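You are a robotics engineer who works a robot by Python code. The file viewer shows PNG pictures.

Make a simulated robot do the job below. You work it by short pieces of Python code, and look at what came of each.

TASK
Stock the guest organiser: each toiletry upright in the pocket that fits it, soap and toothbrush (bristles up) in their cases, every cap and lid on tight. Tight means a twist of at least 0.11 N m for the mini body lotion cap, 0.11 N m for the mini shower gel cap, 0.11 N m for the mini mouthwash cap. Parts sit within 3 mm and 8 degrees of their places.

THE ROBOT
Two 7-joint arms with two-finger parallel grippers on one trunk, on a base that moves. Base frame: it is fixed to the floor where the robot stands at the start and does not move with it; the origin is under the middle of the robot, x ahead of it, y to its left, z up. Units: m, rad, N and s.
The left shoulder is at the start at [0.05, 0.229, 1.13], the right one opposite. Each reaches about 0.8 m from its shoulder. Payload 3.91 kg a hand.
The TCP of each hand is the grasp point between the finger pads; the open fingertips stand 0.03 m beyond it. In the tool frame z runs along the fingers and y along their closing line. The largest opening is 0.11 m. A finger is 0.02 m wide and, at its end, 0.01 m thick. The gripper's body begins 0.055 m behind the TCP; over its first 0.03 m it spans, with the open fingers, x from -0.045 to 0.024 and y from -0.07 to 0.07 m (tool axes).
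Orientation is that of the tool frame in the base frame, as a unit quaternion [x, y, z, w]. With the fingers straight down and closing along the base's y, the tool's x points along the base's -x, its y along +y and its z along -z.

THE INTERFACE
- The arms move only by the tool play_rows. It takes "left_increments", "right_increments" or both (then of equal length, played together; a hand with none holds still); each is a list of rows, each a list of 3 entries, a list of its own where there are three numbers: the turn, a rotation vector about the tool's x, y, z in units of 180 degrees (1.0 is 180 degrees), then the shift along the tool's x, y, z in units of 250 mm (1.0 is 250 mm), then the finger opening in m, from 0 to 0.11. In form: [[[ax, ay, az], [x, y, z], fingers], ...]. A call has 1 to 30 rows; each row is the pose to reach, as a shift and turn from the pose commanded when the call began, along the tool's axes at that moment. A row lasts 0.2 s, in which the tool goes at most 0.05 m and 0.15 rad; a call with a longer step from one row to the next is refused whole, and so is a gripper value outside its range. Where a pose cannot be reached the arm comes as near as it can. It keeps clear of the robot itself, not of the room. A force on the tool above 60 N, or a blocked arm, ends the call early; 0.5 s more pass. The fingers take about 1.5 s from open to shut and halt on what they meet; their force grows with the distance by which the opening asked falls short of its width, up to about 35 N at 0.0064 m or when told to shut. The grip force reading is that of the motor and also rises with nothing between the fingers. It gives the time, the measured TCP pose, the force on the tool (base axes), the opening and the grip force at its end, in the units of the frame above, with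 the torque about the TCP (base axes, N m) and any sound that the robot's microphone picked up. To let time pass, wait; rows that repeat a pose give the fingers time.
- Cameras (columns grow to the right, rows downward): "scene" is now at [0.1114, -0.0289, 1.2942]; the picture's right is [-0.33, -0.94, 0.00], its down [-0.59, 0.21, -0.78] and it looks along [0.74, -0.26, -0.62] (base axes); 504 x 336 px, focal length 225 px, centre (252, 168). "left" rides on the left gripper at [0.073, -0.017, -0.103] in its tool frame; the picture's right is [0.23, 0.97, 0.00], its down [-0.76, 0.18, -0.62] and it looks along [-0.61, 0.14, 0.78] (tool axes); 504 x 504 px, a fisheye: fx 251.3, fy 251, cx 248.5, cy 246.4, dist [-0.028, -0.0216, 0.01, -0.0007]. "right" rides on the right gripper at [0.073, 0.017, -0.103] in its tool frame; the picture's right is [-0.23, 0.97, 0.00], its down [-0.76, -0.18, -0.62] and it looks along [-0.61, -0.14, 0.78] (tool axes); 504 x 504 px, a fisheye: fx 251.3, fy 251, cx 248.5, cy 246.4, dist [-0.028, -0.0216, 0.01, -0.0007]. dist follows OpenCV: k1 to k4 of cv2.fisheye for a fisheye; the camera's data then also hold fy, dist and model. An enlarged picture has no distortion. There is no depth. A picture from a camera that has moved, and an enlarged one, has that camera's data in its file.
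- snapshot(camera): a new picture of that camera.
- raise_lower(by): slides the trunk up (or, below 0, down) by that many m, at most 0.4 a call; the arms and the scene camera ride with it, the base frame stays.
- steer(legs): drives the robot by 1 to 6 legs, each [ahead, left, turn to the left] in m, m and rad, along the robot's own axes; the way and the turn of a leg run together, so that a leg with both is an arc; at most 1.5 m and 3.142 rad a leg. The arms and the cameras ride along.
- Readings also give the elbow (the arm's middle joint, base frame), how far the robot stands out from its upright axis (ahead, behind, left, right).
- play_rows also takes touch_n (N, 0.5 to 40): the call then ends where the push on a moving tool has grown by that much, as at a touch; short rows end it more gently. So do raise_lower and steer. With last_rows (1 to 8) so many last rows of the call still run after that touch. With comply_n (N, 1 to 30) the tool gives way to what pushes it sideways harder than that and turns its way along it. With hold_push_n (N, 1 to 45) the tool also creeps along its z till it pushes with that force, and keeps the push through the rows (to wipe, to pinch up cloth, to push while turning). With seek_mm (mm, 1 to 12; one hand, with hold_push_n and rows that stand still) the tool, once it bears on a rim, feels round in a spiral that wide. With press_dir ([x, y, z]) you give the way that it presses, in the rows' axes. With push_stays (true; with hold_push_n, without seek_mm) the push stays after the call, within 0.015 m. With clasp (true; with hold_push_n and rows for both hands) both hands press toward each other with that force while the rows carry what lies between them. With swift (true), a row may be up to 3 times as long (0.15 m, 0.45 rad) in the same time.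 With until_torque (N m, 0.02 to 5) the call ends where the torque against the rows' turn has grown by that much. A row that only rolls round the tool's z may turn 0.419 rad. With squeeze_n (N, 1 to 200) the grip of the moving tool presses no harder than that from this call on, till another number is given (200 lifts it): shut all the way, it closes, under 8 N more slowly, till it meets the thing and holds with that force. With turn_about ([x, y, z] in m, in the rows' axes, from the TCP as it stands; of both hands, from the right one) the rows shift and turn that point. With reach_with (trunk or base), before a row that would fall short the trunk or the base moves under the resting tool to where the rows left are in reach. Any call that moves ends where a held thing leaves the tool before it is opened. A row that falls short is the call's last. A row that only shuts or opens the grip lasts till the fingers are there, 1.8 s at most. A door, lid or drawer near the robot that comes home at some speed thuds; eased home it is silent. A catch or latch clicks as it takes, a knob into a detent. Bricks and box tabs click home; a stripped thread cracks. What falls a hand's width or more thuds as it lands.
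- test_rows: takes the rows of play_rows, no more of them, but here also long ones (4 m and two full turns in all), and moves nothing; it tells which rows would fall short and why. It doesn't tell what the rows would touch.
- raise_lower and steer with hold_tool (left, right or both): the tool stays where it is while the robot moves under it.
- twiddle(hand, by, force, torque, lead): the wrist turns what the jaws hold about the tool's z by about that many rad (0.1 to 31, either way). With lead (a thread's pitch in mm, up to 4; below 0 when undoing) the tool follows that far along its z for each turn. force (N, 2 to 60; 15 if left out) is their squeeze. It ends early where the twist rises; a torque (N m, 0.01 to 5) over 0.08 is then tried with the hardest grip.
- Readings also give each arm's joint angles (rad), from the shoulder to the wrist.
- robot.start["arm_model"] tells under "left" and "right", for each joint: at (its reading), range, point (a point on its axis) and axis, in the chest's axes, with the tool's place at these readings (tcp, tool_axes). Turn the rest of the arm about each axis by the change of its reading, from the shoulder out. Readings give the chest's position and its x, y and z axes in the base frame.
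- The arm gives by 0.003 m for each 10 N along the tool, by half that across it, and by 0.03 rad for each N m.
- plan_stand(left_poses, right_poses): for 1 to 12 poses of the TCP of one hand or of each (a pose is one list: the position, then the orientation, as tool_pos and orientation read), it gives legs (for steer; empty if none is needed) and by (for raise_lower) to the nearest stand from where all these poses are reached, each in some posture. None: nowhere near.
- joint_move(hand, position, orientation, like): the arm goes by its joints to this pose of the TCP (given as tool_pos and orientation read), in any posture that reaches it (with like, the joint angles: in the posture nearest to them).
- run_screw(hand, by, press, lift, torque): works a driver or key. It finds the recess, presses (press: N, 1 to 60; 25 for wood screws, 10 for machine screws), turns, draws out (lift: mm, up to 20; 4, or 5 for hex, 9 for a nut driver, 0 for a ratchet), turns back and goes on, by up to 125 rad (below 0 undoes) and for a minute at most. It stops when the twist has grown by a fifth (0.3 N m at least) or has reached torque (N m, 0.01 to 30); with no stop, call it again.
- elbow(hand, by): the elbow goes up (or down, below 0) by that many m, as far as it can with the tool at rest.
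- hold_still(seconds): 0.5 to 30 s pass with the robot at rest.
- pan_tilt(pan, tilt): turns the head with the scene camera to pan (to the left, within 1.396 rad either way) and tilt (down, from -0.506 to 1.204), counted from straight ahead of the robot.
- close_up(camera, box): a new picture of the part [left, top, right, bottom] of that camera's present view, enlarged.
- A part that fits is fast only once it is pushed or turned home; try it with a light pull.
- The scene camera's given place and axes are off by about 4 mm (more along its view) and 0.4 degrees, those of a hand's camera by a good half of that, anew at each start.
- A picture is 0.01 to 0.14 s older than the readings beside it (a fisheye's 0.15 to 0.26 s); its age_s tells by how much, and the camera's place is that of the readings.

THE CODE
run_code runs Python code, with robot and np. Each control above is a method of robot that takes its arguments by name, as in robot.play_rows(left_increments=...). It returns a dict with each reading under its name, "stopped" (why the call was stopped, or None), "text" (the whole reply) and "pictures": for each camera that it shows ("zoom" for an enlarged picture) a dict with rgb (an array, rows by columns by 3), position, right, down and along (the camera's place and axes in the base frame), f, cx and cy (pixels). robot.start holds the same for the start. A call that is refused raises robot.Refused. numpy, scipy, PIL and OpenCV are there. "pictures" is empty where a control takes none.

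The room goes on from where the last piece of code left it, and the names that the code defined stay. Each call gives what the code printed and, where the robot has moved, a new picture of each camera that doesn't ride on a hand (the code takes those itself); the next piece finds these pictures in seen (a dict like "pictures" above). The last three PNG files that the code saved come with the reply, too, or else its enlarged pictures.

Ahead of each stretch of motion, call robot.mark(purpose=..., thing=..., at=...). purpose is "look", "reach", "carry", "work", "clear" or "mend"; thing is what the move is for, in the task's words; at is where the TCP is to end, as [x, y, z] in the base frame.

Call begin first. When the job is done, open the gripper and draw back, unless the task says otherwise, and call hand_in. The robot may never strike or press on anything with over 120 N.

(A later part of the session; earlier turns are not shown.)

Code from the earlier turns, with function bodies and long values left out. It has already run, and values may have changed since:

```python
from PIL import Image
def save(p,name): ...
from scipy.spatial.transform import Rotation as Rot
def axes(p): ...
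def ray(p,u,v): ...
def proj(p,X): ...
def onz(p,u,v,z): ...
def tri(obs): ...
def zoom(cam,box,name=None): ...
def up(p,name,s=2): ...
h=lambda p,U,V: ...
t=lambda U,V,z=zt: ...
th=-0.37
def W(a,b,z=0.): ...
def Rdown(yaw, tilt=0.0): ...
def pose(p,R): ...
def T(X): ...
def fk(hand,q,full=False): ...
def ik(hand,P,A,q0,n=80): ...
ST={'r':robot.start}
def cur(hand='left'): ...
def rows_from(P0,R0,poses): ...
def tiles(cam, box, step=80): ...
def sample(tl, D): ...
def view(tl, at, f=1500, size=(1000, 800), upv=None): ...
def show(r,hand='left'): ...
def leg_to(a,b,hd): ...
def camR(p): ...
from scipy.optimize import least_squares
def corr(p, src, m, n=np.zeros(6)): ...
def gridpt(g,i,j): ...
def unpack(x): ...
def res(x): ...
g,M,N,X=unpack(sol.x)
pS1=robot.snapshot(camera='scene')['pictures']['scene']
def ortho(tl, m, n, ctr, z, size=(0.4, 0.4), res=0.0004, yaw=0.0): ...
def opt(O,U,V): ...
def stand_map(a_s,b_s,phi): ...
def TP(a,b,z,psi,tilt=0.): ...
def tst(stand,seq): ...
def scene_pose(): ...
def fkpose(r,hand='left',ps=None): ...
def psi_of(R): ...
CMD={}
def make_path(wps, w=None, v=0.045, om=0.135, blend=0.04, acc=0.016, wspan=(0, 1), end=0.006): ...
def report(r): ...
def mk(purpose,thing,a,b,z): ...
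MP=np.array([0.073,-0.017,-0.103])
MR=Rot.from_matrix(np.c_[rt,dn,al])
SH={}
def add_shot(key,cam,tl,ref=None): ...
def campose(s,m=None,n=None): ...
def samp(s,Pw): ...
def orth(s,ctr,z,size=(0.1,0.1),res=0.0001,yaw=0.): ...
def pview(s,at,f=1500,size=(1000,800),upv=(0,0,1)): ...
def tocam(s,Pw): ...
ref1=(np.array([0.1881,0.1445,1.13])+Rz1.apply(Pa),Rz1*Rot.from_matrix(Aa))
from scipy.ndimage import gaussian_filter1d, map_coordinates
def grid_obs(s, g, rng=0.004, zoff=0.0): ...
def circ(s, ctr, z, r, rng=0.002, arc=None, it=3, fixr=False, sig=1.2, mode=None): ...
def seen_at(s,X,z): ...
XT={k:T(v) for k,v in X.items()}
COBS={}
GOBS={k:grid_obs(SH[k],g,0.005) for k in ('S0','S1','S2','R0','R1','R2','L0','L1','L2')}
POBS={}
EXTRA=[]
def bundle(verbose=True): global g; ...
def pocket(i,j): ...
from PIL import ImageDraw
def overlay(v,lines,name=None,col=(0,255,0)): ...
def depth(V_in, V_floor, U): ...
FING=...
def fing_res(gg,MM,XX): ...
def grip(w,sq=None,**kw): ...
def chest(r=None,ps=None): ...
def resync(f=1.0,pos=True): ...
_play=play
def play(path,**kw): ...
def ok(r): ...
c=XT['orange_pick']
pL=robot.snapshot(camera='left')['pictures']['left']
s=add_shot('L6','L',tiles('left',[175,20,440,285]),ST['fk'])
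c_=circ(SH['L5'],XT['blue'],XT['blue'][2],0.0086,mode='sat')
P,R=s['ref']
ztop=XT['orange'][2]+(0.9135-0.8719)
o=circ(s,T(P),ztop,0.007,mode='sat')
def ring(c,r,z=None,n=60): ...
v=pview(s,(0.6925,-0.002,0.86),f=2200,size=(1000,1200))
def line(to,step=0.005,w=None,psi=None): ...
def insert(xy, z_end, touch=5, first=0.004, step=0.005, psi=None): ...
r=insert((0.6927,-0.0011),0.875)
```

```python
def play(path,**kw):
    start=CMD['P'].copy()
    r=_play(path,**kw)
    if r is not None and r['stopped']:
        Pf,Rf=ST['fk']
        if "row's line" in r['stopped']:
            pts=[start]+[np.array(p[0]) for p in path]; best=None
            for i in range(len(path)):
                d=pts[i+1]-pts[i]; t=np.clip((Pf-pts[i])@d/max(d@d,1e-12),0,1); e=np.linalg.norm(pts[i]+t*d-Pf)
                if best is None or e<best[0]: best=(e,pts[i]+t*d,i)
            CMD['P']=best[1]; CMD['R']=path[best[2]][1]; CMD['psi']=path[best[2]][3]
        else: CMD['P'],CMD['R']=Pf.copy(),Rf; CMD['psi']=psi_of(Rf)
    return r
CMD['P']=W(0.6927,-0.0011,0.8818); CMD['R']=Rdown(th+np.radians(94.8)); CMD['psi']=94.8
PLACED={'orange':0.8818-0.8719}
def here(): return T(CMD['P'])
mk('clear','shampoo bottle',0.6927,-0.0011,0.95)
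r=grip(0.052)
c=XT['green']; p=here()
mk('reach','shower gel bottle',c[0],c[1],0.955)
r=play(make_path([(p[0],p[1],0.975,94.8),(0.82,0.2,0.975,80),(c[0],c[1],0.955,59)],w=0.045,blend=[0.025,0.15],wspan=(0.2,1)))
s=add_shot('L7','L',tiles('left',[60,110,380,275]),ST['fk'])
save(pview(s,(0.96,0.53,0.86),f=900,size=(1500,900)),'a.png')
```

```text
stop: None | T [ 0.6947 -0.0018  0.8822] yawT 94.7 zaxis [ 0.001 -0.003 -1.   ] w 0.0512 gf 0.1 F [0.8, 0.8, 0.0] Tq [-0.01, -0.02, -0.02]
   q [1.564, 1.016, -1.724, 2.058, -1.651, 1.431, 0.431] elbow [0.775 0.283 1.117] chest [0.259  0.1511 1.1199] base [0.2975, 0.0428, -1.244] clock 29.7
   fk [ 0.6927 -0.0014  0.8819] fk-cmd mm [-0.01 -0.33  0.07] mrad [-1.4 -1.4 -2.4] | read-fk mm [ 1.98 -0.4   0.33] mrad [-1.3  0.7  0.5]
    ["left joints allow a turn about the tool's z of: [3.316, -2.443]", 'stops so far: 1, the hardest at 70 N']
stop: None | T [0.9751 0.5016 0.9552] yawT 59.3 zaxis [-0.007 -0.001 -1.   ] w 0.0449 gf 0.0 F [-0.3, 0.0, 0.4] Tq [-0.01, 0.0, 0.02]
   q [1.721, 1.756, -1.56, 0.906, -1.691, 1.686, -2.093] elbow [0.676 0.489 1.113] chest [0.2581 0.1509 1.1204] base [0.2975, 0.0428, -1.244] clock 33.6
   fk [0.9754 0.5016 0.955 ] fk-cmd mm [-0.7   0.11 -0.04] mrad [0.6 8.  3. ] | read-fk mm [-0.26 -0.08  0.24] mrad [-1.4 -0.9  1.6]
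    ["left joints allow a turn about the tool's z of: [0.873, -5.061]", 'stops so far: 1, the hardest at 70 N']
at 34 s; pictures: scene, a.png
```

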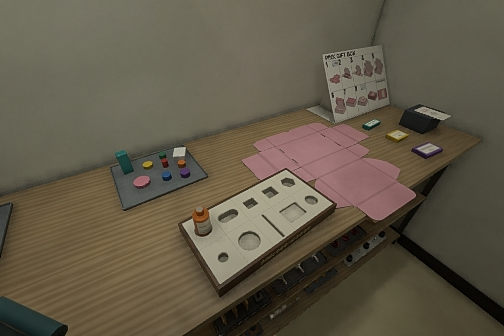

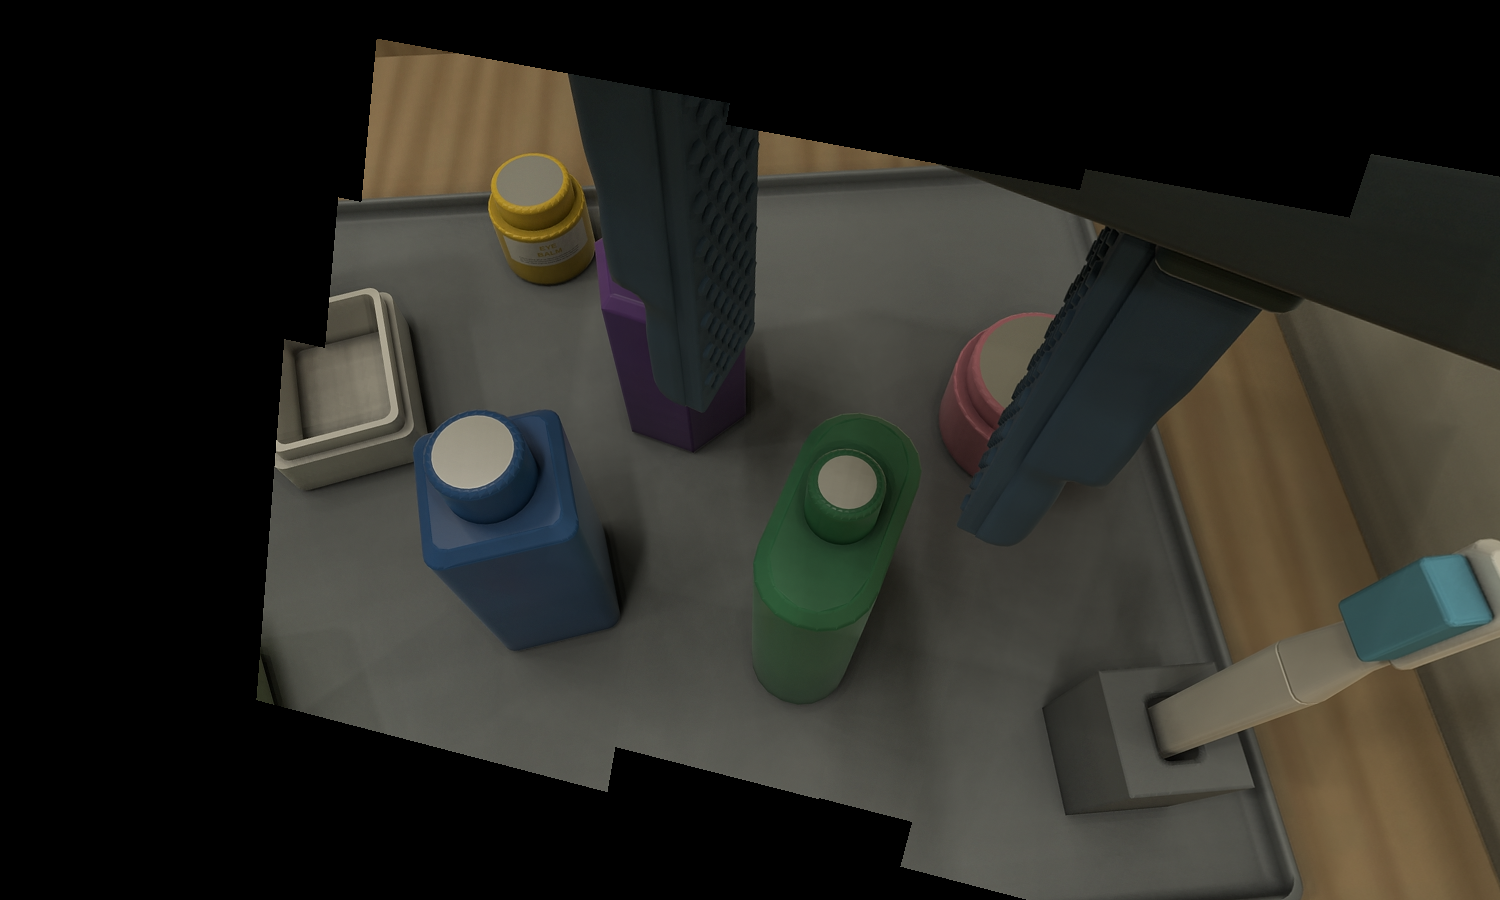

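```python
KF=dict(S=0.,L=0.,R=0.)
def dis(c,k,cam):
    if k==0: return c
    if cam=='S': o=c*np.array([1+k,1+k,1]); return o/np.linalg.norm(o,axis=-1,keepdims=True)
    r_=np.maximum(np.hypot(c[...,0],c[...,1]),1e-12); t=np.arctan2(r_,c[...,2])*(1+k)
    return np.stack([np.sin(t)*c[...,0]/r_,np.sin(t)*c[...,1]/r_,np.cos(t)],-1)
def undis(c,k,cam): return dis(c,1/(1+k)-1,cam)
def samp(s,Pw):
    o,Rc=campose(s); return sample(s['tl'],dis((Pw-o)@Rc.as_matrix(),KF[s['cam']],s['cam'])@axes(s['tl'][0]))
def tocam(s,Pw):
    o,Rc=campose(s); c=Rc.inv().apply(np.atleast_2d(Pw)-o); return dis(c/np.linalg.norm(c,axis=1)[:,None],KF[s['cam']],s['cam'])
def fing_res(gg,MM,XX,KK):
    o=MP+MR.apply(MM['L'][:3]); Rc=MR*Rot.from_rotvec(MM['L'][3:])
    return np.concatenate([np.cross(Rc.inv().apply(p-o),undis(c,KK['L'],'L'))/0.0005 for p,c in FING])
EXTRA[:]=[fing_res,lambda gg,MM,XX,KK:(XX['orange'][2]-0.8958)/0.0007]
def bundle(verbose=True,ksd=0.006):
    global g
    keys=sorted(set(k for k in GOBS if len(GOBS[k]))|set(o[0] for v in POBS.values() for o in v)); pk=[k for k in POBS if len(POBS[k])>1]; nk=len(keys)
    GA={k:(np.array([o[0] for o in GOBS[k]]),np.array([o[1] for o in GOBS[k]]),np.array([o[2] for o in GOBS[k]])) for k in GOBS if len(GOBS[k])}
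    def un(x): return x[:6],dict(S=x[6:12],L=x[12:18],R=x[18:24]),dict(zip('SLR',x[24:27])),{k:x[27+6*i:33+6*i] for i,k in enumerate(keys)},{k:x[27+6*nk+3*i:30+6*nk+3*i] for i,k in enumerate(pk)}
    PA={k:[(n_,c,sg) for n_ in pk for kk,c,sg in POBS[n_] if kk==k] for k in keys}
    def rs(x):
        gg,MM,KK,NN,XX=un(x); o_=[]
        ea=np.array([np.cos(gg[3]),np.sin(gg[3]),0]); eb=np.array([-np.sin(gg[3]),np.cos(gg[3]),0])
        for k in keys:
            cam=SH[k]['cam']; o,R=campose(SH[k],MM[cam],NN[k]); R=R.as_matrix()
            if k in GA:
                ax,kk,c=GA[k]; d=undis(c,KK[cam],cam)@R.T; t=(gg[2]-o[2])/d[:,2]; P=o+d*t[:,None]-gg[:3]
                o_.append(np.where(ax==1,P@eb-kk*gg[5],P@ea)/(t*0.0004))
            if PA[k]:
                d=(np.array([XX[p[0]] for p in PA[k]])-o)@R; d/=np.linalg.norm(d,axis=1)[:,None]
                o_.append((np.cross(d,undis(np.array([p[1] for p in PA[k]]),KK[cam],cam))/np.array([p[2] for p in PA[k]])[:,None]).ravel())
        a=np.concatenate(o_); o_=[np.sign(a)*np.sqrt(8*(np.sqrt(1+a**2/4)-1))]
        o_+=[MM['S']/[.003,.003,.005,.005,.005,.005],MM['L']/[.0015,.0015,.003,.003,.003,.003],MM['R']/[.0015,.0015,.003,.003,.003,.003],[(gg[4]-0.0895)/0.001],x[24:27]/ksd]
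        for k in keys: o_.append(NN[k]/dict(S=[.0002]*3+[.0003]*3,L=[.0003]*3+[.0008]*3,R=[.0008]*3+[.002]*3)[SH[k]['cam']])
        for f in EXTRA: o_.append(np.atleast_1d(f(gg,MM,XX,KK)))
        return np.concatenate(o_)
    x0=np.r_[g,M['S'],M['L'],M['R'],[KF[c]+1e-7 for c in 'SLR'],np.ravel([SH[k]['n'] for k in keys]),np.ravel([W(*XT[k]) for k in pk])]
    so=least_squares(rs,x0,x_scale=0.001,max_nfev=12); g,MM,KK,NN,XX=un(so.x); M.update(MM); KF.update(KK)
    for k in keys: SH[k]['n']=NN[k]
    for k in pk: XT[k]=T(XX[k])
    sd=np.sqrt(np.diag(np.linalg.inv(so.jac.T@so.jac)))
    print('rms %.3f'%np.sqrt(np.mean(so.fun**2)),'grid',T(g[:3]),'%.2f'%np.degrees(g[3]-th),'%.5f'%g[5],'L',(M['L']*1e3).round(2),'K',{k:round(float(v),4) for k,v in KF.items()})
    if verbose:
        print('sd grid',sd[:6]*1e3,'sd L',sd[12:18]*1e3,'sdK',sd[24:27])
        for c in 'SR': print(c,M[c]*1e3)
        for k in keys: print(k,(NN[k]*1e3).round(2))
        for k in pk: print(k,XT[k])
def addc(name,sk,r,sg=0.0003,**kw):
    o=circ(SH[sk],XT[name],XT[name][2],r,mode='sat',**kw); print(name,sk,o)
    if o and o[3]>0.7:
        POBS.setdefault(name,[]); POBS[name]=[x for x in POBS[name] if x[0]!=sk]+[(sk,tocam(SH[sk],W(*o[0]))[0],sg)]
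    return o
POBS['yel']=[('S1',COBS['yel']['S1'],0.0003)]; POBS['purple']=[('S1',COBS['purple']['S1'],0.0003)]; POBS['pink']=[('L3',COBS['pink']['L3'],0.0003)]
addc('green','L7',0.0059); addc('blue','L7',0.0086); addc('yel','L7',0.0098,rng=0.004)
bundle()
SH['L7']['tl']+=tiles('left',[0,110,84,275])
v7=pview(SH['L7'],(1.048,0.457,0.93),f=1300,size=(700,900)); v3=pview(SH['L3'],(1.048,0.457,0.93),f=1600,size=(700,900))
Image.fromarray(np.hstack([v7['rgb'],v3['rgb']])).save('a.png')
```

```text
green L7 (array([0.9776, 0.5032, 0.8968]), np.float64(0.0059304013968852955), 0.016474417271560807, 1.0)
blue L7 (array([0.9008, 0.5183, 0.8913]), np.float64(0.008693837258798671), 0.02308641845849706, 1.0)
yel L7 (array([0.8961, 0.6447, 0.8369]), np.float64(0.010735118290670703), 0.03946719793999752, 1.0)
rms 0.477 grid [ 0.6593 -0.1451  0.834 ] 4.77 0.07003 L [ 0.52  2.02 -4.03 -2.86  1.34  0.06] K {'S': -0.0014, 'L': 0.0016, 'R': 0.0006}
sd grid [0.27   0.2885 0.5394 0.6517 1.     0.0564] sd L [0.2341 0.3139 0.5331 0.7484 0.7156 0.6533] sdK [0.0016 0.0008 0.0015]
S [ 1.1132 -0.6192  3.2378 -0.6292 -5.2015 -7.5292]
R [ 1.0389 -2.8425  5.1878  2.2105  1.0225 -1.0245]
L0 [ 0.52  0.04  0.12 -0.43  0.39  0.15]
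L1 [ 0.41 -0.06  0.04 -0.22  0.87 -0.21]
L2 [-0.14  0.03  1.01 -0.48 -0.38 -0.26]
L3 [ 0.06  0.19 -0.06 -0.52 -0.14  0.99]
L5 [-0.62  0.19  0.04 -0.29 -0.94 -0.01]
L6 [-0.42  0.93 -1.2  -0.01 -0.09  0.4 ]
L7 [ 0.29 -1.   -0.11  1.5   0.49 -1.01]
R0 [ 0.77 -0.34  0.25  0.61  0.85  0.62]
R1 [-0.66  0.11 -0.58 -0.76  1.53 -1.44]
R2 [ 0.19 -0.58  0.7   1.13 -1.92  0.37]
S0 [ 0.    0.06  0.07 -0.11 -0.05 -0.05]
S1 [-0.26  0.04 -0.23 -0.   -0.25  0.05]
S2 [ 0.26 -0.11  0.17  0.11  0.28 -0.03]
c_yel [1.0571 0.0517 0.8155]
c_pink [0.977  0.087  0.8156]
c_blue [0.9629 0.014  0.8202]
c_red [1.0293 0.0002 0.8281]
c_green [ 1.0845 -0.0052  0.8208]
c_orange [ 0.9991 -0.0477  0.8202]
c_purple [ 0.9459 -0.0411  0.8203]
c_teal [1.068  0.1142 0.8773]
c_white [ 1.0614 -0.0615  0.8222]
brush [1.0493 0.4578 0.9567]
soap [0.8106 0.4815 0.8313]
dish [0.8344 0.5845 0.8239]
combR [0.7636 0.5001 0.8405]
holderFR [1.0386 0.4433 0.8034]
corner [1.1643 0.7591 0.7902]
orange [0.8978 0.4627 0.8947]
blue [0.9002 0.5163 0.8928]
green [0.9768 0.5014 0.8986]
red [0.7549 0.4604 0.8607]
yel [0.8954 0.6427 0.8378]
at 34 s; pictures: a.png
```

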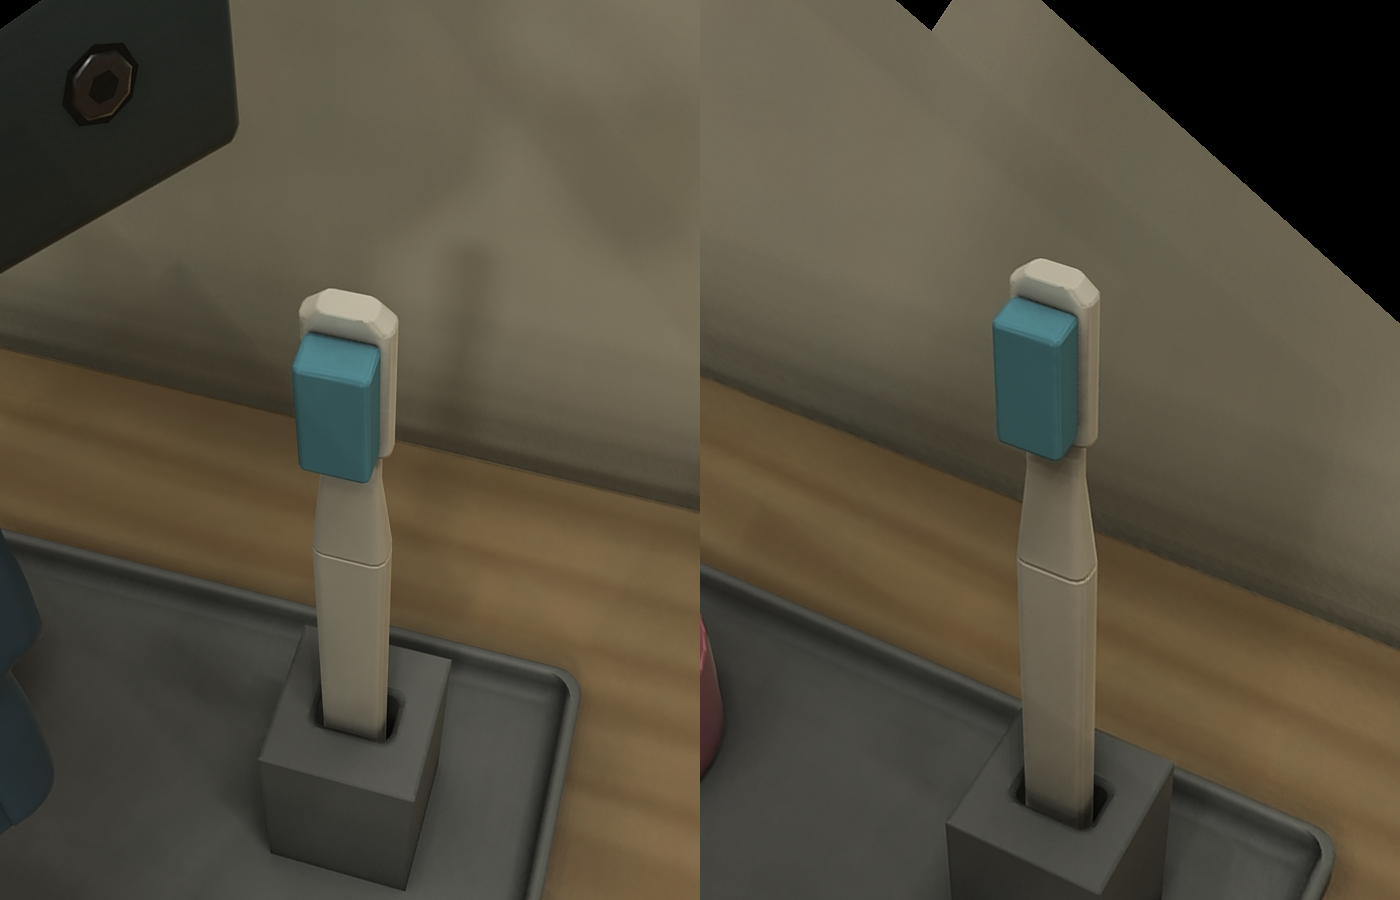

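```python
for a_,b_ in (((295,373),(295,322)),((376,383),(360,344)),((349,301),(348,269))):
    Xb,e=tri([(v7,)+a_,(v3,)+b_]); print(T(Xb),e,'tool',Rdown(th+np.radians(59)).inv().apply(Xb-W(0.9768,0.5014,0.886)))
o=circ(SH['L7'],XT['green'],XT['green'][2],0.0059,mode='sat'); print(o)
O=orth(SH['L7'],o[0],0.880,size=(0.08,0.06),yaw=59); save(O,'a.png')
```

```text
[1.0374 0.4593 0.9572] [0.94, 0.94] tool [ 0.0049 -0.0737 -0.0712]
[1.0383 0.4509 0.9569] [0.5, 0.5] tool [ 0.0116 -0.0787 -0.0709]
[1.0447 0.4559 0.9614] [0.42, 0.42] tool [ 0.004  -0.0817 -0.0754]
(array([0.9768, 0.5013, 0.8986]), np.float64(0.00590335759940332), 0.022561594119621036, 1.0)
at 34 s; pictures: a.png
```

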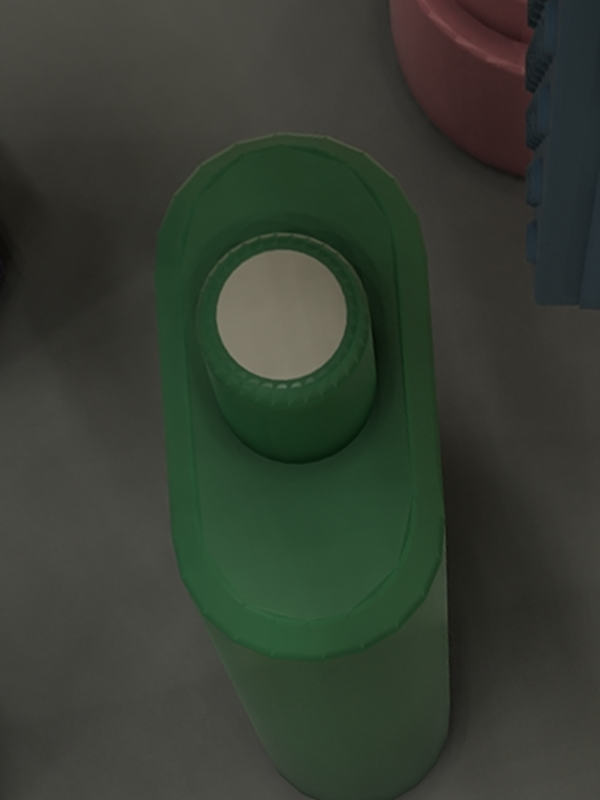

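```python
pp=corr(pS1,pS1,M['S'],SH['S1']['n']); P,R=ref1
big=dict(pp); sc=5; big['rgb']=np.array(Image.fromarray(pS1['rgb'][0:200,250:460]).resize((210*sc,200*sc),Image.LANCZOS)); big['f']=pp['f']*sc; big['cx']=(pp['cx']-250)*sc; big['cy']=pp['cy']*sc
ls=[P+R.apply([[0.024,-0.07,z],[0.024,0.07,z],[-0.045,0.07,z],[-0.045,-0.07,z],[0.024,-0.07,z]]) for z in (-0.055,-0.085)]
overlay(big,ls,'a.png')
P,R=SH['L7']['ref']; o_,d_=ray(v7,237,135); o_=R.inv().apply(o_-P); d_=R.inv().apply(d_)
for z in (-0.055,-0.058,-0.061): print(o_+d_*(z-o_[2])/d_[2])
```

```text
[ 0.0229 -0.0554 -0.055 ]
[ 0.0259 -0.0531 -0.058 ]
[ 0.0289 -0.0509 -0.061 ]
at 34 s; pictures: a.png
```

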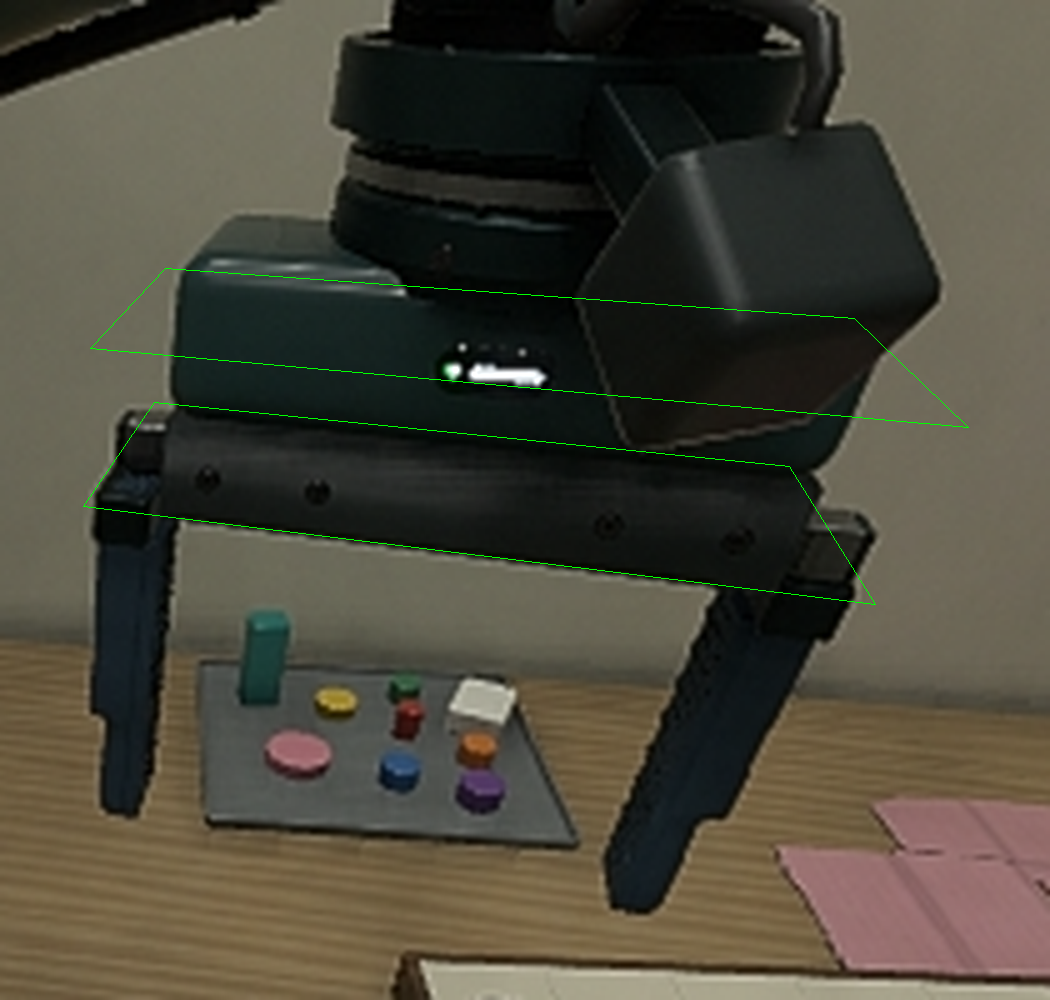

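```python
import inspect
src_b=None
def descend(c,z,psi,w,touch=8,z_mid=None):
    z_mid=z_mid if z_mid is not None else here()[2]-0.018
    return play(make_path([(c[0],c[1],z_mid,psi),(c[0],c[1],z,psi)],w=w,blend=0.008,v=0.02,om=0.1),touch_n=touch)
GR={}
def take(name,thing,c,z,psi,w,wexp,sq=15,tol=0.004,z_mid=None):
    mk('reach',thing,c[0],c[1],z)
    r=descend(c,z,psi,w,z_mid=z_mid)
    if not ok(r): return False
    r=grip(0.0,sq); GR[name]=dict(P=ST['fk'][0].copy(),R=ST['fk'][1],c=np.array(c),w=r['left_width'],z=T(ST['fk'][0])[2])
    return abs(r['left_width']-wexp)<tol
def look(key,box=(175,20,440,285)):
    return add_shot(key,'L',tiles('left',list(box)),ST['fk'])
def grid_here(s,rng=0.004):
    # the organiser's place as this one view shows it (height and pitch held), so the view's own error drops out
    ob=grid_obs(s,g,rng); GOBS[s['key']]=ob
    ax=np.array([o[0] for o in ob]); kk=np.array([o[1] for o in ob]); cc=np.array([o[2] for o in ob]); o,R=campose(s); d=undis(cc,KF[s['cam']],s['cam'])@R.as_matrix().T
    def rs(x):
        gg=g+np.r_[x[0],x[1],x[2],x[3],0,0]; ea=np.array([np.cos(gg[3]),np.sin(gg[3]),0]); eb=np.array([-np.sin(gg[3]),np.cos(gg[3]),0])
        P=o+d*((gg[2]-o[2])/d[:,2])[:,None]-gg[:3]
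        return np.r_[np.where(ax==1,P@eb-kk*gg[5],P@ea)/0.0001,x[2]/0.001]
    so=least_squares(rs,np.zeros(4),x_scale=1e-3,loss='soft_l1'); gg=g+np.r_[so.x,0,0]
    print('grid here: n',len(ob),(ax==0).sum(),'shift mm',(T(so.x[:3])*1e3).round(2),'yaw %.2f'%np.degrees(gg[3]-th),'rms mm %.3f'%(np.sqrt(np.mean(so.fun**2))*0.1))
    return gg
def pock(gg,i,j): return T(gridpt(gg,i+0.5,j+0.5))
def rrect(c,z,la,lb,rad,yaw,n=8):
    # outline with size la along the heading yaw, lb across
    pts=[]
    for k,(sa,sb) in enumerate(((1,1),(-1,1),(-1,-1),(1,-1))):
        for a in np.linspace(0,np.pi/2,n)+k*np.pi/2: pts.append((sa*(la/2-rad)+rad*np.cos(a),sb*(lb/2-rad)+rad*np.sin(a)))
    pts.append(pts[0]); y=np.radians(yaw)
    return np.array([W(c[0]+p*np.cos(y)-q*np.sin(y),c[1]+p*np.sin(y)+q*np.cos(y),z) for p,q in pts])
c=o[0]
if take('green','shower gel bottle',c,0.884,62,0.045,0.027):
    pk=pocket(1,0); mk('carry','shower gel bottle',pk[0],pk[1],0.926)
    r=play(make_path([(c[0],c[1],0.935,62),(0.95,0.40,0.97,66),(0.80,0.1,1.0,88),(pk[0],pk[1],1.0,94.8),(pk[0],pk[1],0.926,94.8)],blend=[0.03,0.1,0.1,0.035]))
    if ok(r):
        s=look('L8'); gg=grid_here(s); pk=pock(gg,1,0); P,R=s['ref']
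        zt_=c[2]+T(P)[2]-GR['green']['z']; o=circ(s,T(P),zt_,0.0059,mode='sat'); print('neck',o,'in tool',R.inv().apply(W(*o[0])-P)*1e3,'pocket',pk)
        print('pre-grasp in tool',GR['green']['R'].inv().apply(W(*c)-GR['green']['P'])*1e3)
        v=pview(s,(pk[0],pk[1],0.87),f=1700,size=(900,1200))
        overlay(v,[rrect(pk,pk[2],0.0565,0.032,0.016,94.8),rrect(T(P),zt_-0.095,0.0525,0.027,0.0135,94.8),rrect(T(P),zt_-0.0186,0.0525,0.027,0.0135,94.8)],'a.png')
```

```text
stop: None | T [0.9763 0.501  0.8836] yawT 61.8 zaxis [ 0.001 -0.001 -1.   ] w 0.0449 gf 0.0 F [0.5, -0.2, 0.2] Tq [0.0, -0.01, -0.02]
   q [1.651, 1.752, -1.813, 0.897, -1.477, 1.433, -2.049] elbow [0.678 0.484 1.113] chest [0.2582 0.1509 1.1204] base [0.2975, 0.0428, -1.244] clock 36.8
   fk [0.9766 0.5015 0.8838] fk-cmd mm [-0.2   0.19 -0.2 ] mrad [-2.3 -1.1 -2.1] | read-fk mm [-0.28 -0.56 -0.2 ] mrad [ 0.9 -0.3 -1.3]
    ["left joints allow a turn about the tool's z of: [0.873, -5.061]", 'stops so far: 1, the hardest at 70 N']
stop: None | T [0.9764 0.5009 0.8837] yawT 62.2 zaxis [ 0.001 -0.001 -1.   ] w 0.027 gf 13.6 F [-0.6, 0.5, 0.4] Tq [0.03, 0.03, -0.05]
   q [1.649, 1.751, -1.813, 0.897, -1.477, 1.433, -2.042] elbow [0.679 0.484 1.112] chest [0.2582 0.1509 1.1204] base [0.2975, 0.0428, -1.244] clock 38.1
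   fk [0.9765 0.5014 0.8836] fk-cmd mm [-0.24  0.05 -0.45] mrad [-0.8  0.2  3.9] | read-fk mm [-0.19 -0.52  0.15] mrad [-0.7 -1.5 -1. ]
    ["left joints allow a turn about the tool's z of: [0.873, -5.061]", 'stops so far: 1, the hardest at 70 N']
stop: None | T [ 0.6984 -0.072   0.9266] yawT 95.1 zaxis [-0.003 -0.001 -1.   ] w 0.027 gf 14.4 F [0.0, 0.1, -0.5] Tq [0.01, -0.01, 0.01]
   q [1.616, 0.805, -1.637, 1.822, -1.546, 1.529, 0.405] elbow [0.772 0.221 1.128] chest [0.2579 0.1499 1.1188] base [0.2975, 0.0428, -1.244] clock 42.5
   fk [ 0.6984 -0.0719  0.9255] fk-cmd mm [ 0.37 -0.33 -0.51] mrad [-0.2  3.4  4.2] | read-fk mm [ 0.   -0.08  1.11] mrad [-0.5 -0.6  1.1]
    ["left joints allow a turn about the tool's z of: [3.316, -2.618]", 'stops so far: 1, the hardest at 70 N']
grid here: n 35 9 shift mm [0.53 0.33 0.63] yaw 4.82 rms mm 0.028
neck (array([ 0.6979, -0.073 ,  0.9405]), np.float64(0.006163817448895227), 0.15247144967531254, 0.8222222222222222) in tool [  0.978    0.6325 -15.0078] pocket [ 0.6985 -0.0712  0.8347]
pre-grasp in tool [ -0.0556  -0.245  -15.0097]
at 43 s; pictures: scene, a.png
```

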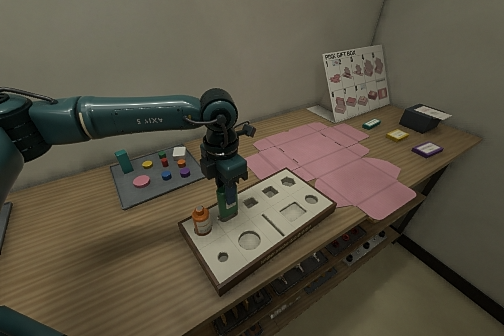

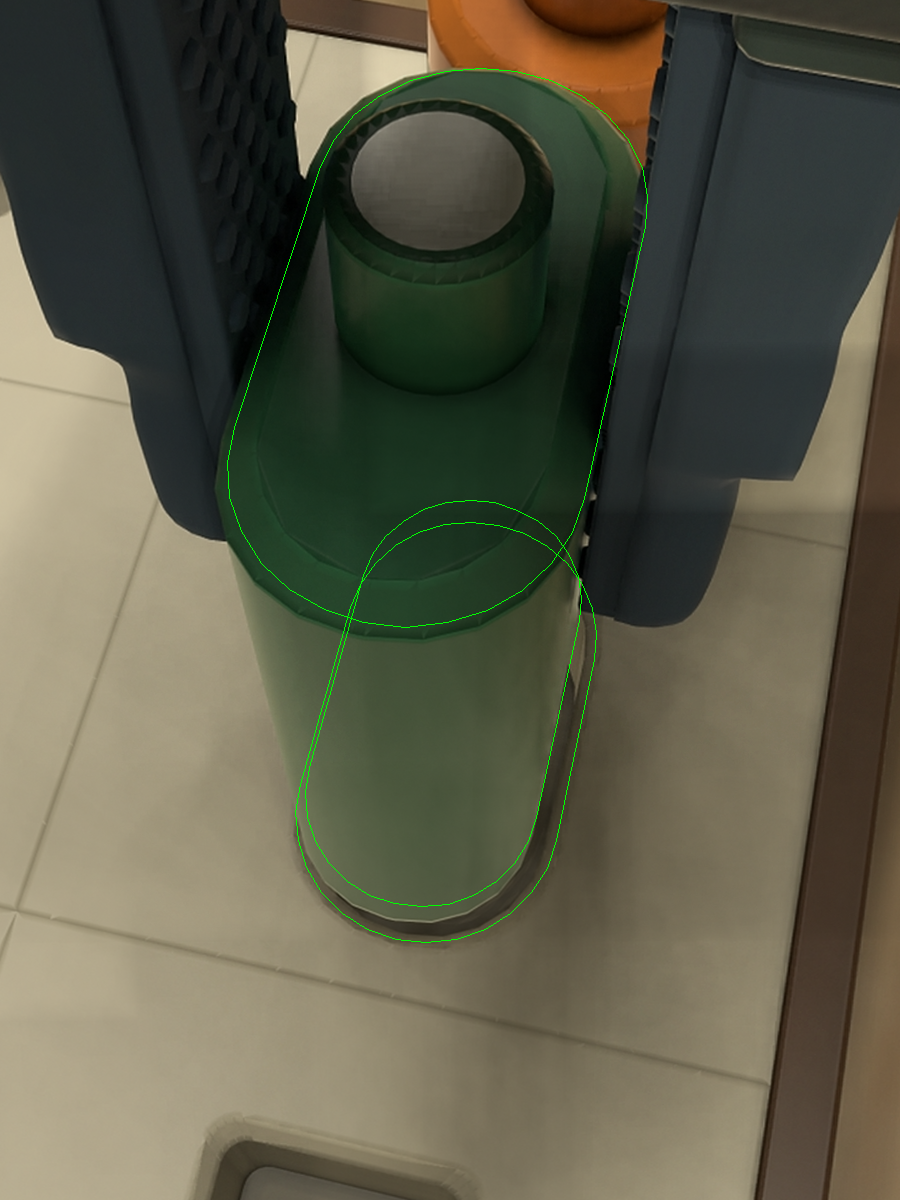

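```python
mk('carry','shower gel bottle',0.699,-0.0704,0.894)
r=insert((0.699,-0.0704),0.888); print('rise',here()[2]-GR['green']['z'])
vt=pview(SH['S1'],(0.775,0.63,0.85),f=3500,size=(700,800)); vt2=pview(SH['L1'],(0.775,0.63,0.85),f=2500,size=(700,800))
Image.fromarray(np.hstack([vt['rgb'],vt2['rgb']])).save('a.png')
```

```text
stop: stopped in row 8 (left hand): the force on the tool changed by as much as was asked; the commanded pose now lies on the row's line, as far along as the tool got | T [ 0.6983 -0.0703  0.8938] yawT 95.1 zaxis [-0.002 -0.003 -1.   ] w 0.027 gf 14.3 F [-0.9, 0.7, 0.6] Tq [0.0, -0.04, 0.01]
   q [1.557, 0.806, -1.663, 1.822, -1.604, 1.473, 0.405] elbow [0.775 0.219 1.113] chest [0.2578 0.15   1.1188] base [0.2975, 0.0428, -1.244] clock 44.8
   fk [ 0.6983 -0.0703  0.8936] fk-cmd mm [-0.68  0.07  5.57] mrad [-0.4  1.9  1.6] | read-fk mm [-0.02 -0.02  0.23] mrad [-3.   0.2  3.7]
    ["left joints allow a turn about the tool's z of: [3.316, -2.618]", 'stops so far: 1, the hardest at 70 N', "stopped in row 8 (left hand): the force on the tool changed by as much as was asked; the commanded pose now lies on the row's line, as far along as the tool got"]
rise 0.01001513490309558
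at 45 s; pictures: scene, a.png
```

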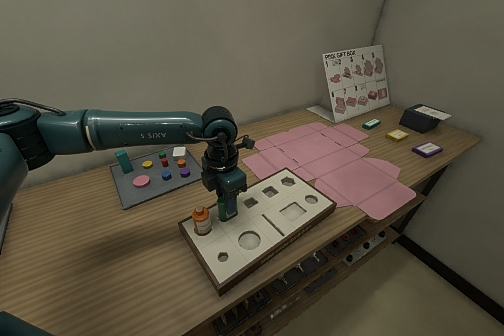

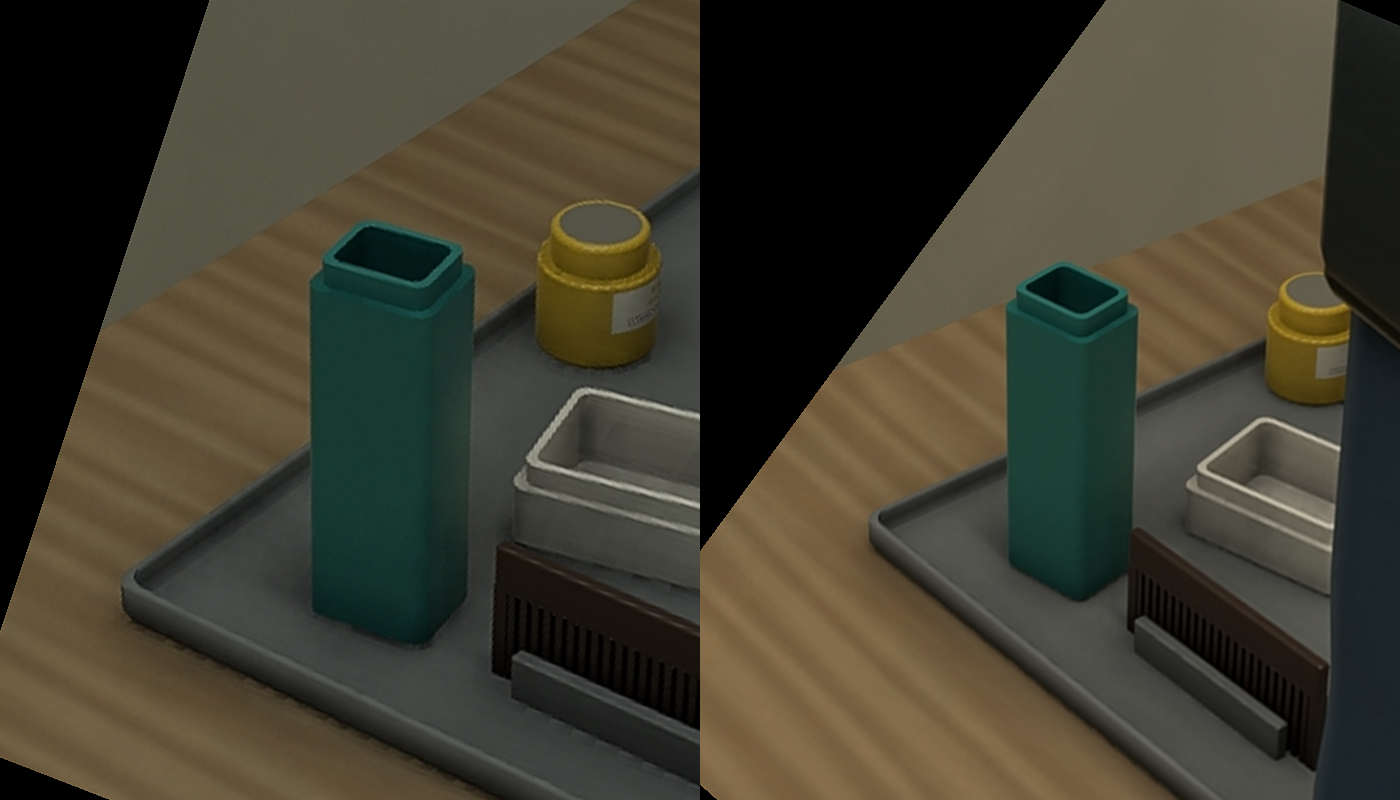

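```python
PLACED['green']=here()[2]-GR['green']['z']
Xt,e=tri([(vt,392,257),(vt2,372,290)]); print(T(Xt),e,T(onz(vt,370,632,0.803)),T(onz(vt2,345,583,0.803)))
XT['teal']=T(Xt); POBS['teal']=[('S1',tocam(SH['S1'],ray(vt,392,257)[0]+ray(vt,392,257)[1])[0],0.0005),('L1',tocam(SH['L1'],ray(vt2,372,290)[0]+ray(vt2,372,290)[1])[0],0.0005)]
def let_go(thing,w):
    p=here(); mk('clear',thing,p[0],p[1],p[2]+0.07); return grip(w)
r=let_go('shower gel bottle',0.045)
c=XT['teal']; p=here()
mk('reach','toothbrush case',c[0],c[1],0.962)
r=play(make_path([(p[0],p[1],0.985,94.8),(0.80,0.25,0.98,92),(c[0],c[1],0.962,90)],w=0.05,blend=[0.025,0.2],wspan=(0.2,1)))
s=look('L9',(90,70,380,275))
save(pview(s,(0.81,0.61,0.84),f=900,size=(1500,1000),upv=(0,1,0)),'a.png')
```

```text
[0.7711 0.6151 0.8961] [0.19, 0.19] [0.7569 0.6097 0.803 ] [0.7571 0.6096 0.803 ]
stop: None | T [ 0.6984 -0.0703  0.8937] yawT 95.1 zaxis [-0.003 -0.001 -1.   ] w 0.0449 gf 0.1 F [-0.5, 0.4, -1.4] Tq [0.0, -0.02, -0.01]
   q [1.557, 0.806, -1.663, 1.822, -1.604, 1.473, 0.405] elbow [0.775 0.219 1.113] chest [0.2579 0.1499 1.1188] base [0.2975, 0.0428, -1.244] clock 45.6
   fk [ 0.6984 -0.0703  0.8935] fk-cmd mm [-0.6   0.06 -0.06] mrad [-0.3  2.1  1.6] | read-fk mm [-0.02  0.03  0.19] mrad [-0.3  0.7  3.6]
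    ["left joints allow a turn about the tool's z of: [3.316, -2.618]", 'stops so far: 1, the hardest at 70 N']
stop: None | T [0.7699 0.6149 0.9618] yawT 90.3 zaxis [-0.001 -0.004 -1.   ] w 0.0502 gf 0.0 F [-0.2, 0.1, -0.4] Tq [-0.01, -0.02, -0.02]
   q [1.604, 2.477, -1.459, 1.52, -1.599, 1.702, -1.655] elbow [0.475 0.569 1.113] chest [0.2578 0.1499 1.1193] base [0.2975, 0.0428, -1.244] clock 50.1
   fk [0.7697 0.6155 0.9618] fk-cmd mm [-1.38  0.43 -0.17] mrad [-4.6  0.3  3.3] | read-fk mm [ 0.25 -0.55 -0.03] mrad [0.2 0.4 1.3]
    ["left joints allow a turn about the tool's z of: [1.222, -4.712]", 'stops so far: 1, the hardest at 70 N']
at 50 s; pictures: scene, a.png
```

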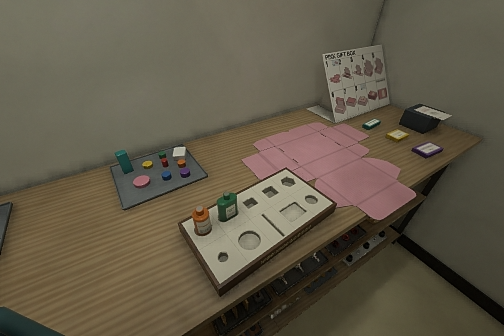

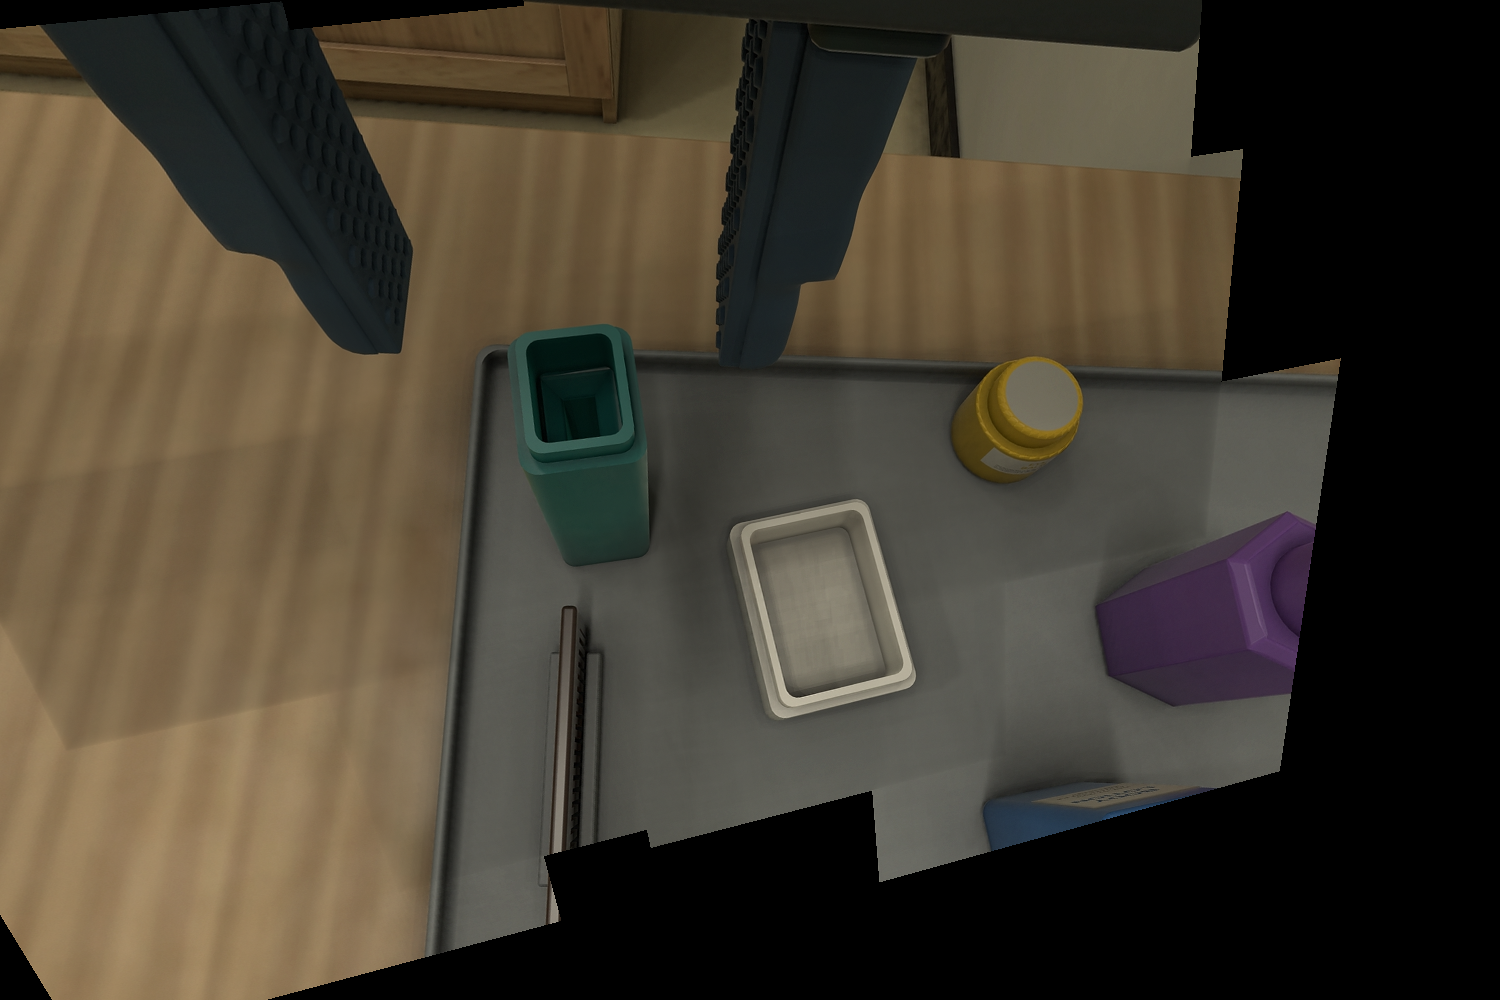

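```python
s['tl']+=tiles('left',[235,0,340,90])
def rfit(s,c,z,la,lb,rad,yaw,rng=0.002,pol=0,sides=(0,1,2,3),fix=False,it=3,sig=1.2):
    # straight sides of a level rounded rectangle; pol +1: brighter outside, -1: darker outside. sides: 0 ahead,1 left,2 behind,3 right
    x=np.array([c[0],c[1],np.radians(yaw),la,lb],float)
    for k in range(it):
        u=np.array([np.cos(x[2]),np.sin(x[2])]); v_=np.array([-u[1],u[0]]); Q0=[];Nn=[];Sd=[]
        for sd in sides:
            n_=[u,v_,-u,-v_][sd]; t_=[v_,u,v_,u][sd]; hn=x[3+sd%2]/2; ht=max(x[4-sd%2]/2-rad,0.0005)
            for t in np.linspace(-ht,ht,20): Q0.append(x[:2]+n_*hn+t_*t); Nn.append(n_); Sd.append(sd)
        Q0,Nn,Sd=np.array(Q0),np.array(Nn),np.array(Sd); tt=np.arange(-rng,rng+1e-9,0.00005); Q=Q0[:,None,:]+Nn[:,None,:]*tt[None,:,None]
        I=samp(s,Q[...,0:1]*W(1,0)+Q[...,1:2]*W(0,1)+[0,0,z]).astype(float); okk=I.sum(2).min(1)>3
        D=gaussian_filter1d(I,sig*2,axis=1,order=1); pl=np.array([pol[q] if hasattr(pol,'__len__') else pol for q in Sd])
        D=np.where(pl[:,None]==0,np.linalg.norm(D,axis=2),D.sum(2)*pl[:,None]); j=D.argmax(1); E=Q0+Nn*tt[j][:,None]; okk&=(j>1)&(j<len(tt)-2)
        def f(y):
            u=np.array([np.cos(y[2]),np.sin(y[2])]); v_=np.array([-u[1],u[0]]); d=E-y[:2]
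            e=np.choose(Sd,[d@u-y[3]/2,d@v_-y[4]/2,-d@u-y[3]/2,-d@v_-y[4]/2])
            return np.r_[e[okk]*1e3,(y[3:]-[la,lb])*(1e5 if fix else 20),(y[:2]-c[:2])*1]
        so=least_squares(f,x,loss='soft_l1' if k==0 else 'cauchy',f_scale=0.15,x_scale=1e-3); x=so.x; rng=max(rng*0.6,0.0006)
    e=np.abs(so.fun[:-4]); return np.r_[x[:2],z],float(np.degrees(x[2])),x[3:],round(float(np.sqrt(np.mean(e[e<0.3]**2))),3),round(float((e<0.3).sum()/len(Q0)),2)
def oshow(O,lines=(),col=(0,255,0)):
    im=Image.fromarray(O['rgb']); d=ImageDraw.Draw(im); o=campose(O['s'])[0]
    for ln in lines:
        ln=np.atleast_2d(ln); Q=o+(ln-o)*((O['c'][2]-o[2])/(ln[:,2]-o[2]))[:,None]-O['c']
        d.line([(O['w']/2-q@O['eb']/O['res'],O['h']/2-q@O['ea']/O['res']) for q in Q],fill=col)
    return np.array(im)
A_=orth(s,XT['teal'],XT['teal'][2],size=(0.07,0.05),yaw=90); B_=orth(s,XT['dish'],XT['dish'][2],size=(0.07,0.06),yaw=90); C_=orth(s,(0.768,0.538),0.8405,size=(0.105,0.045),res=0.00015,yaw=90)
Image.fromarray(np.hstack([A_['rgb'],B_['rgb'],C_['rgb']])).save('a.png')
addc('yel','L9',0.0105)
```

```text
yel L9 (array([0.8953, 0.6447, 0.8378]), np.float64(0.010810289943034691), 0.02431254917685099, 1.0)
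at 50 s; pictures: a.png
```

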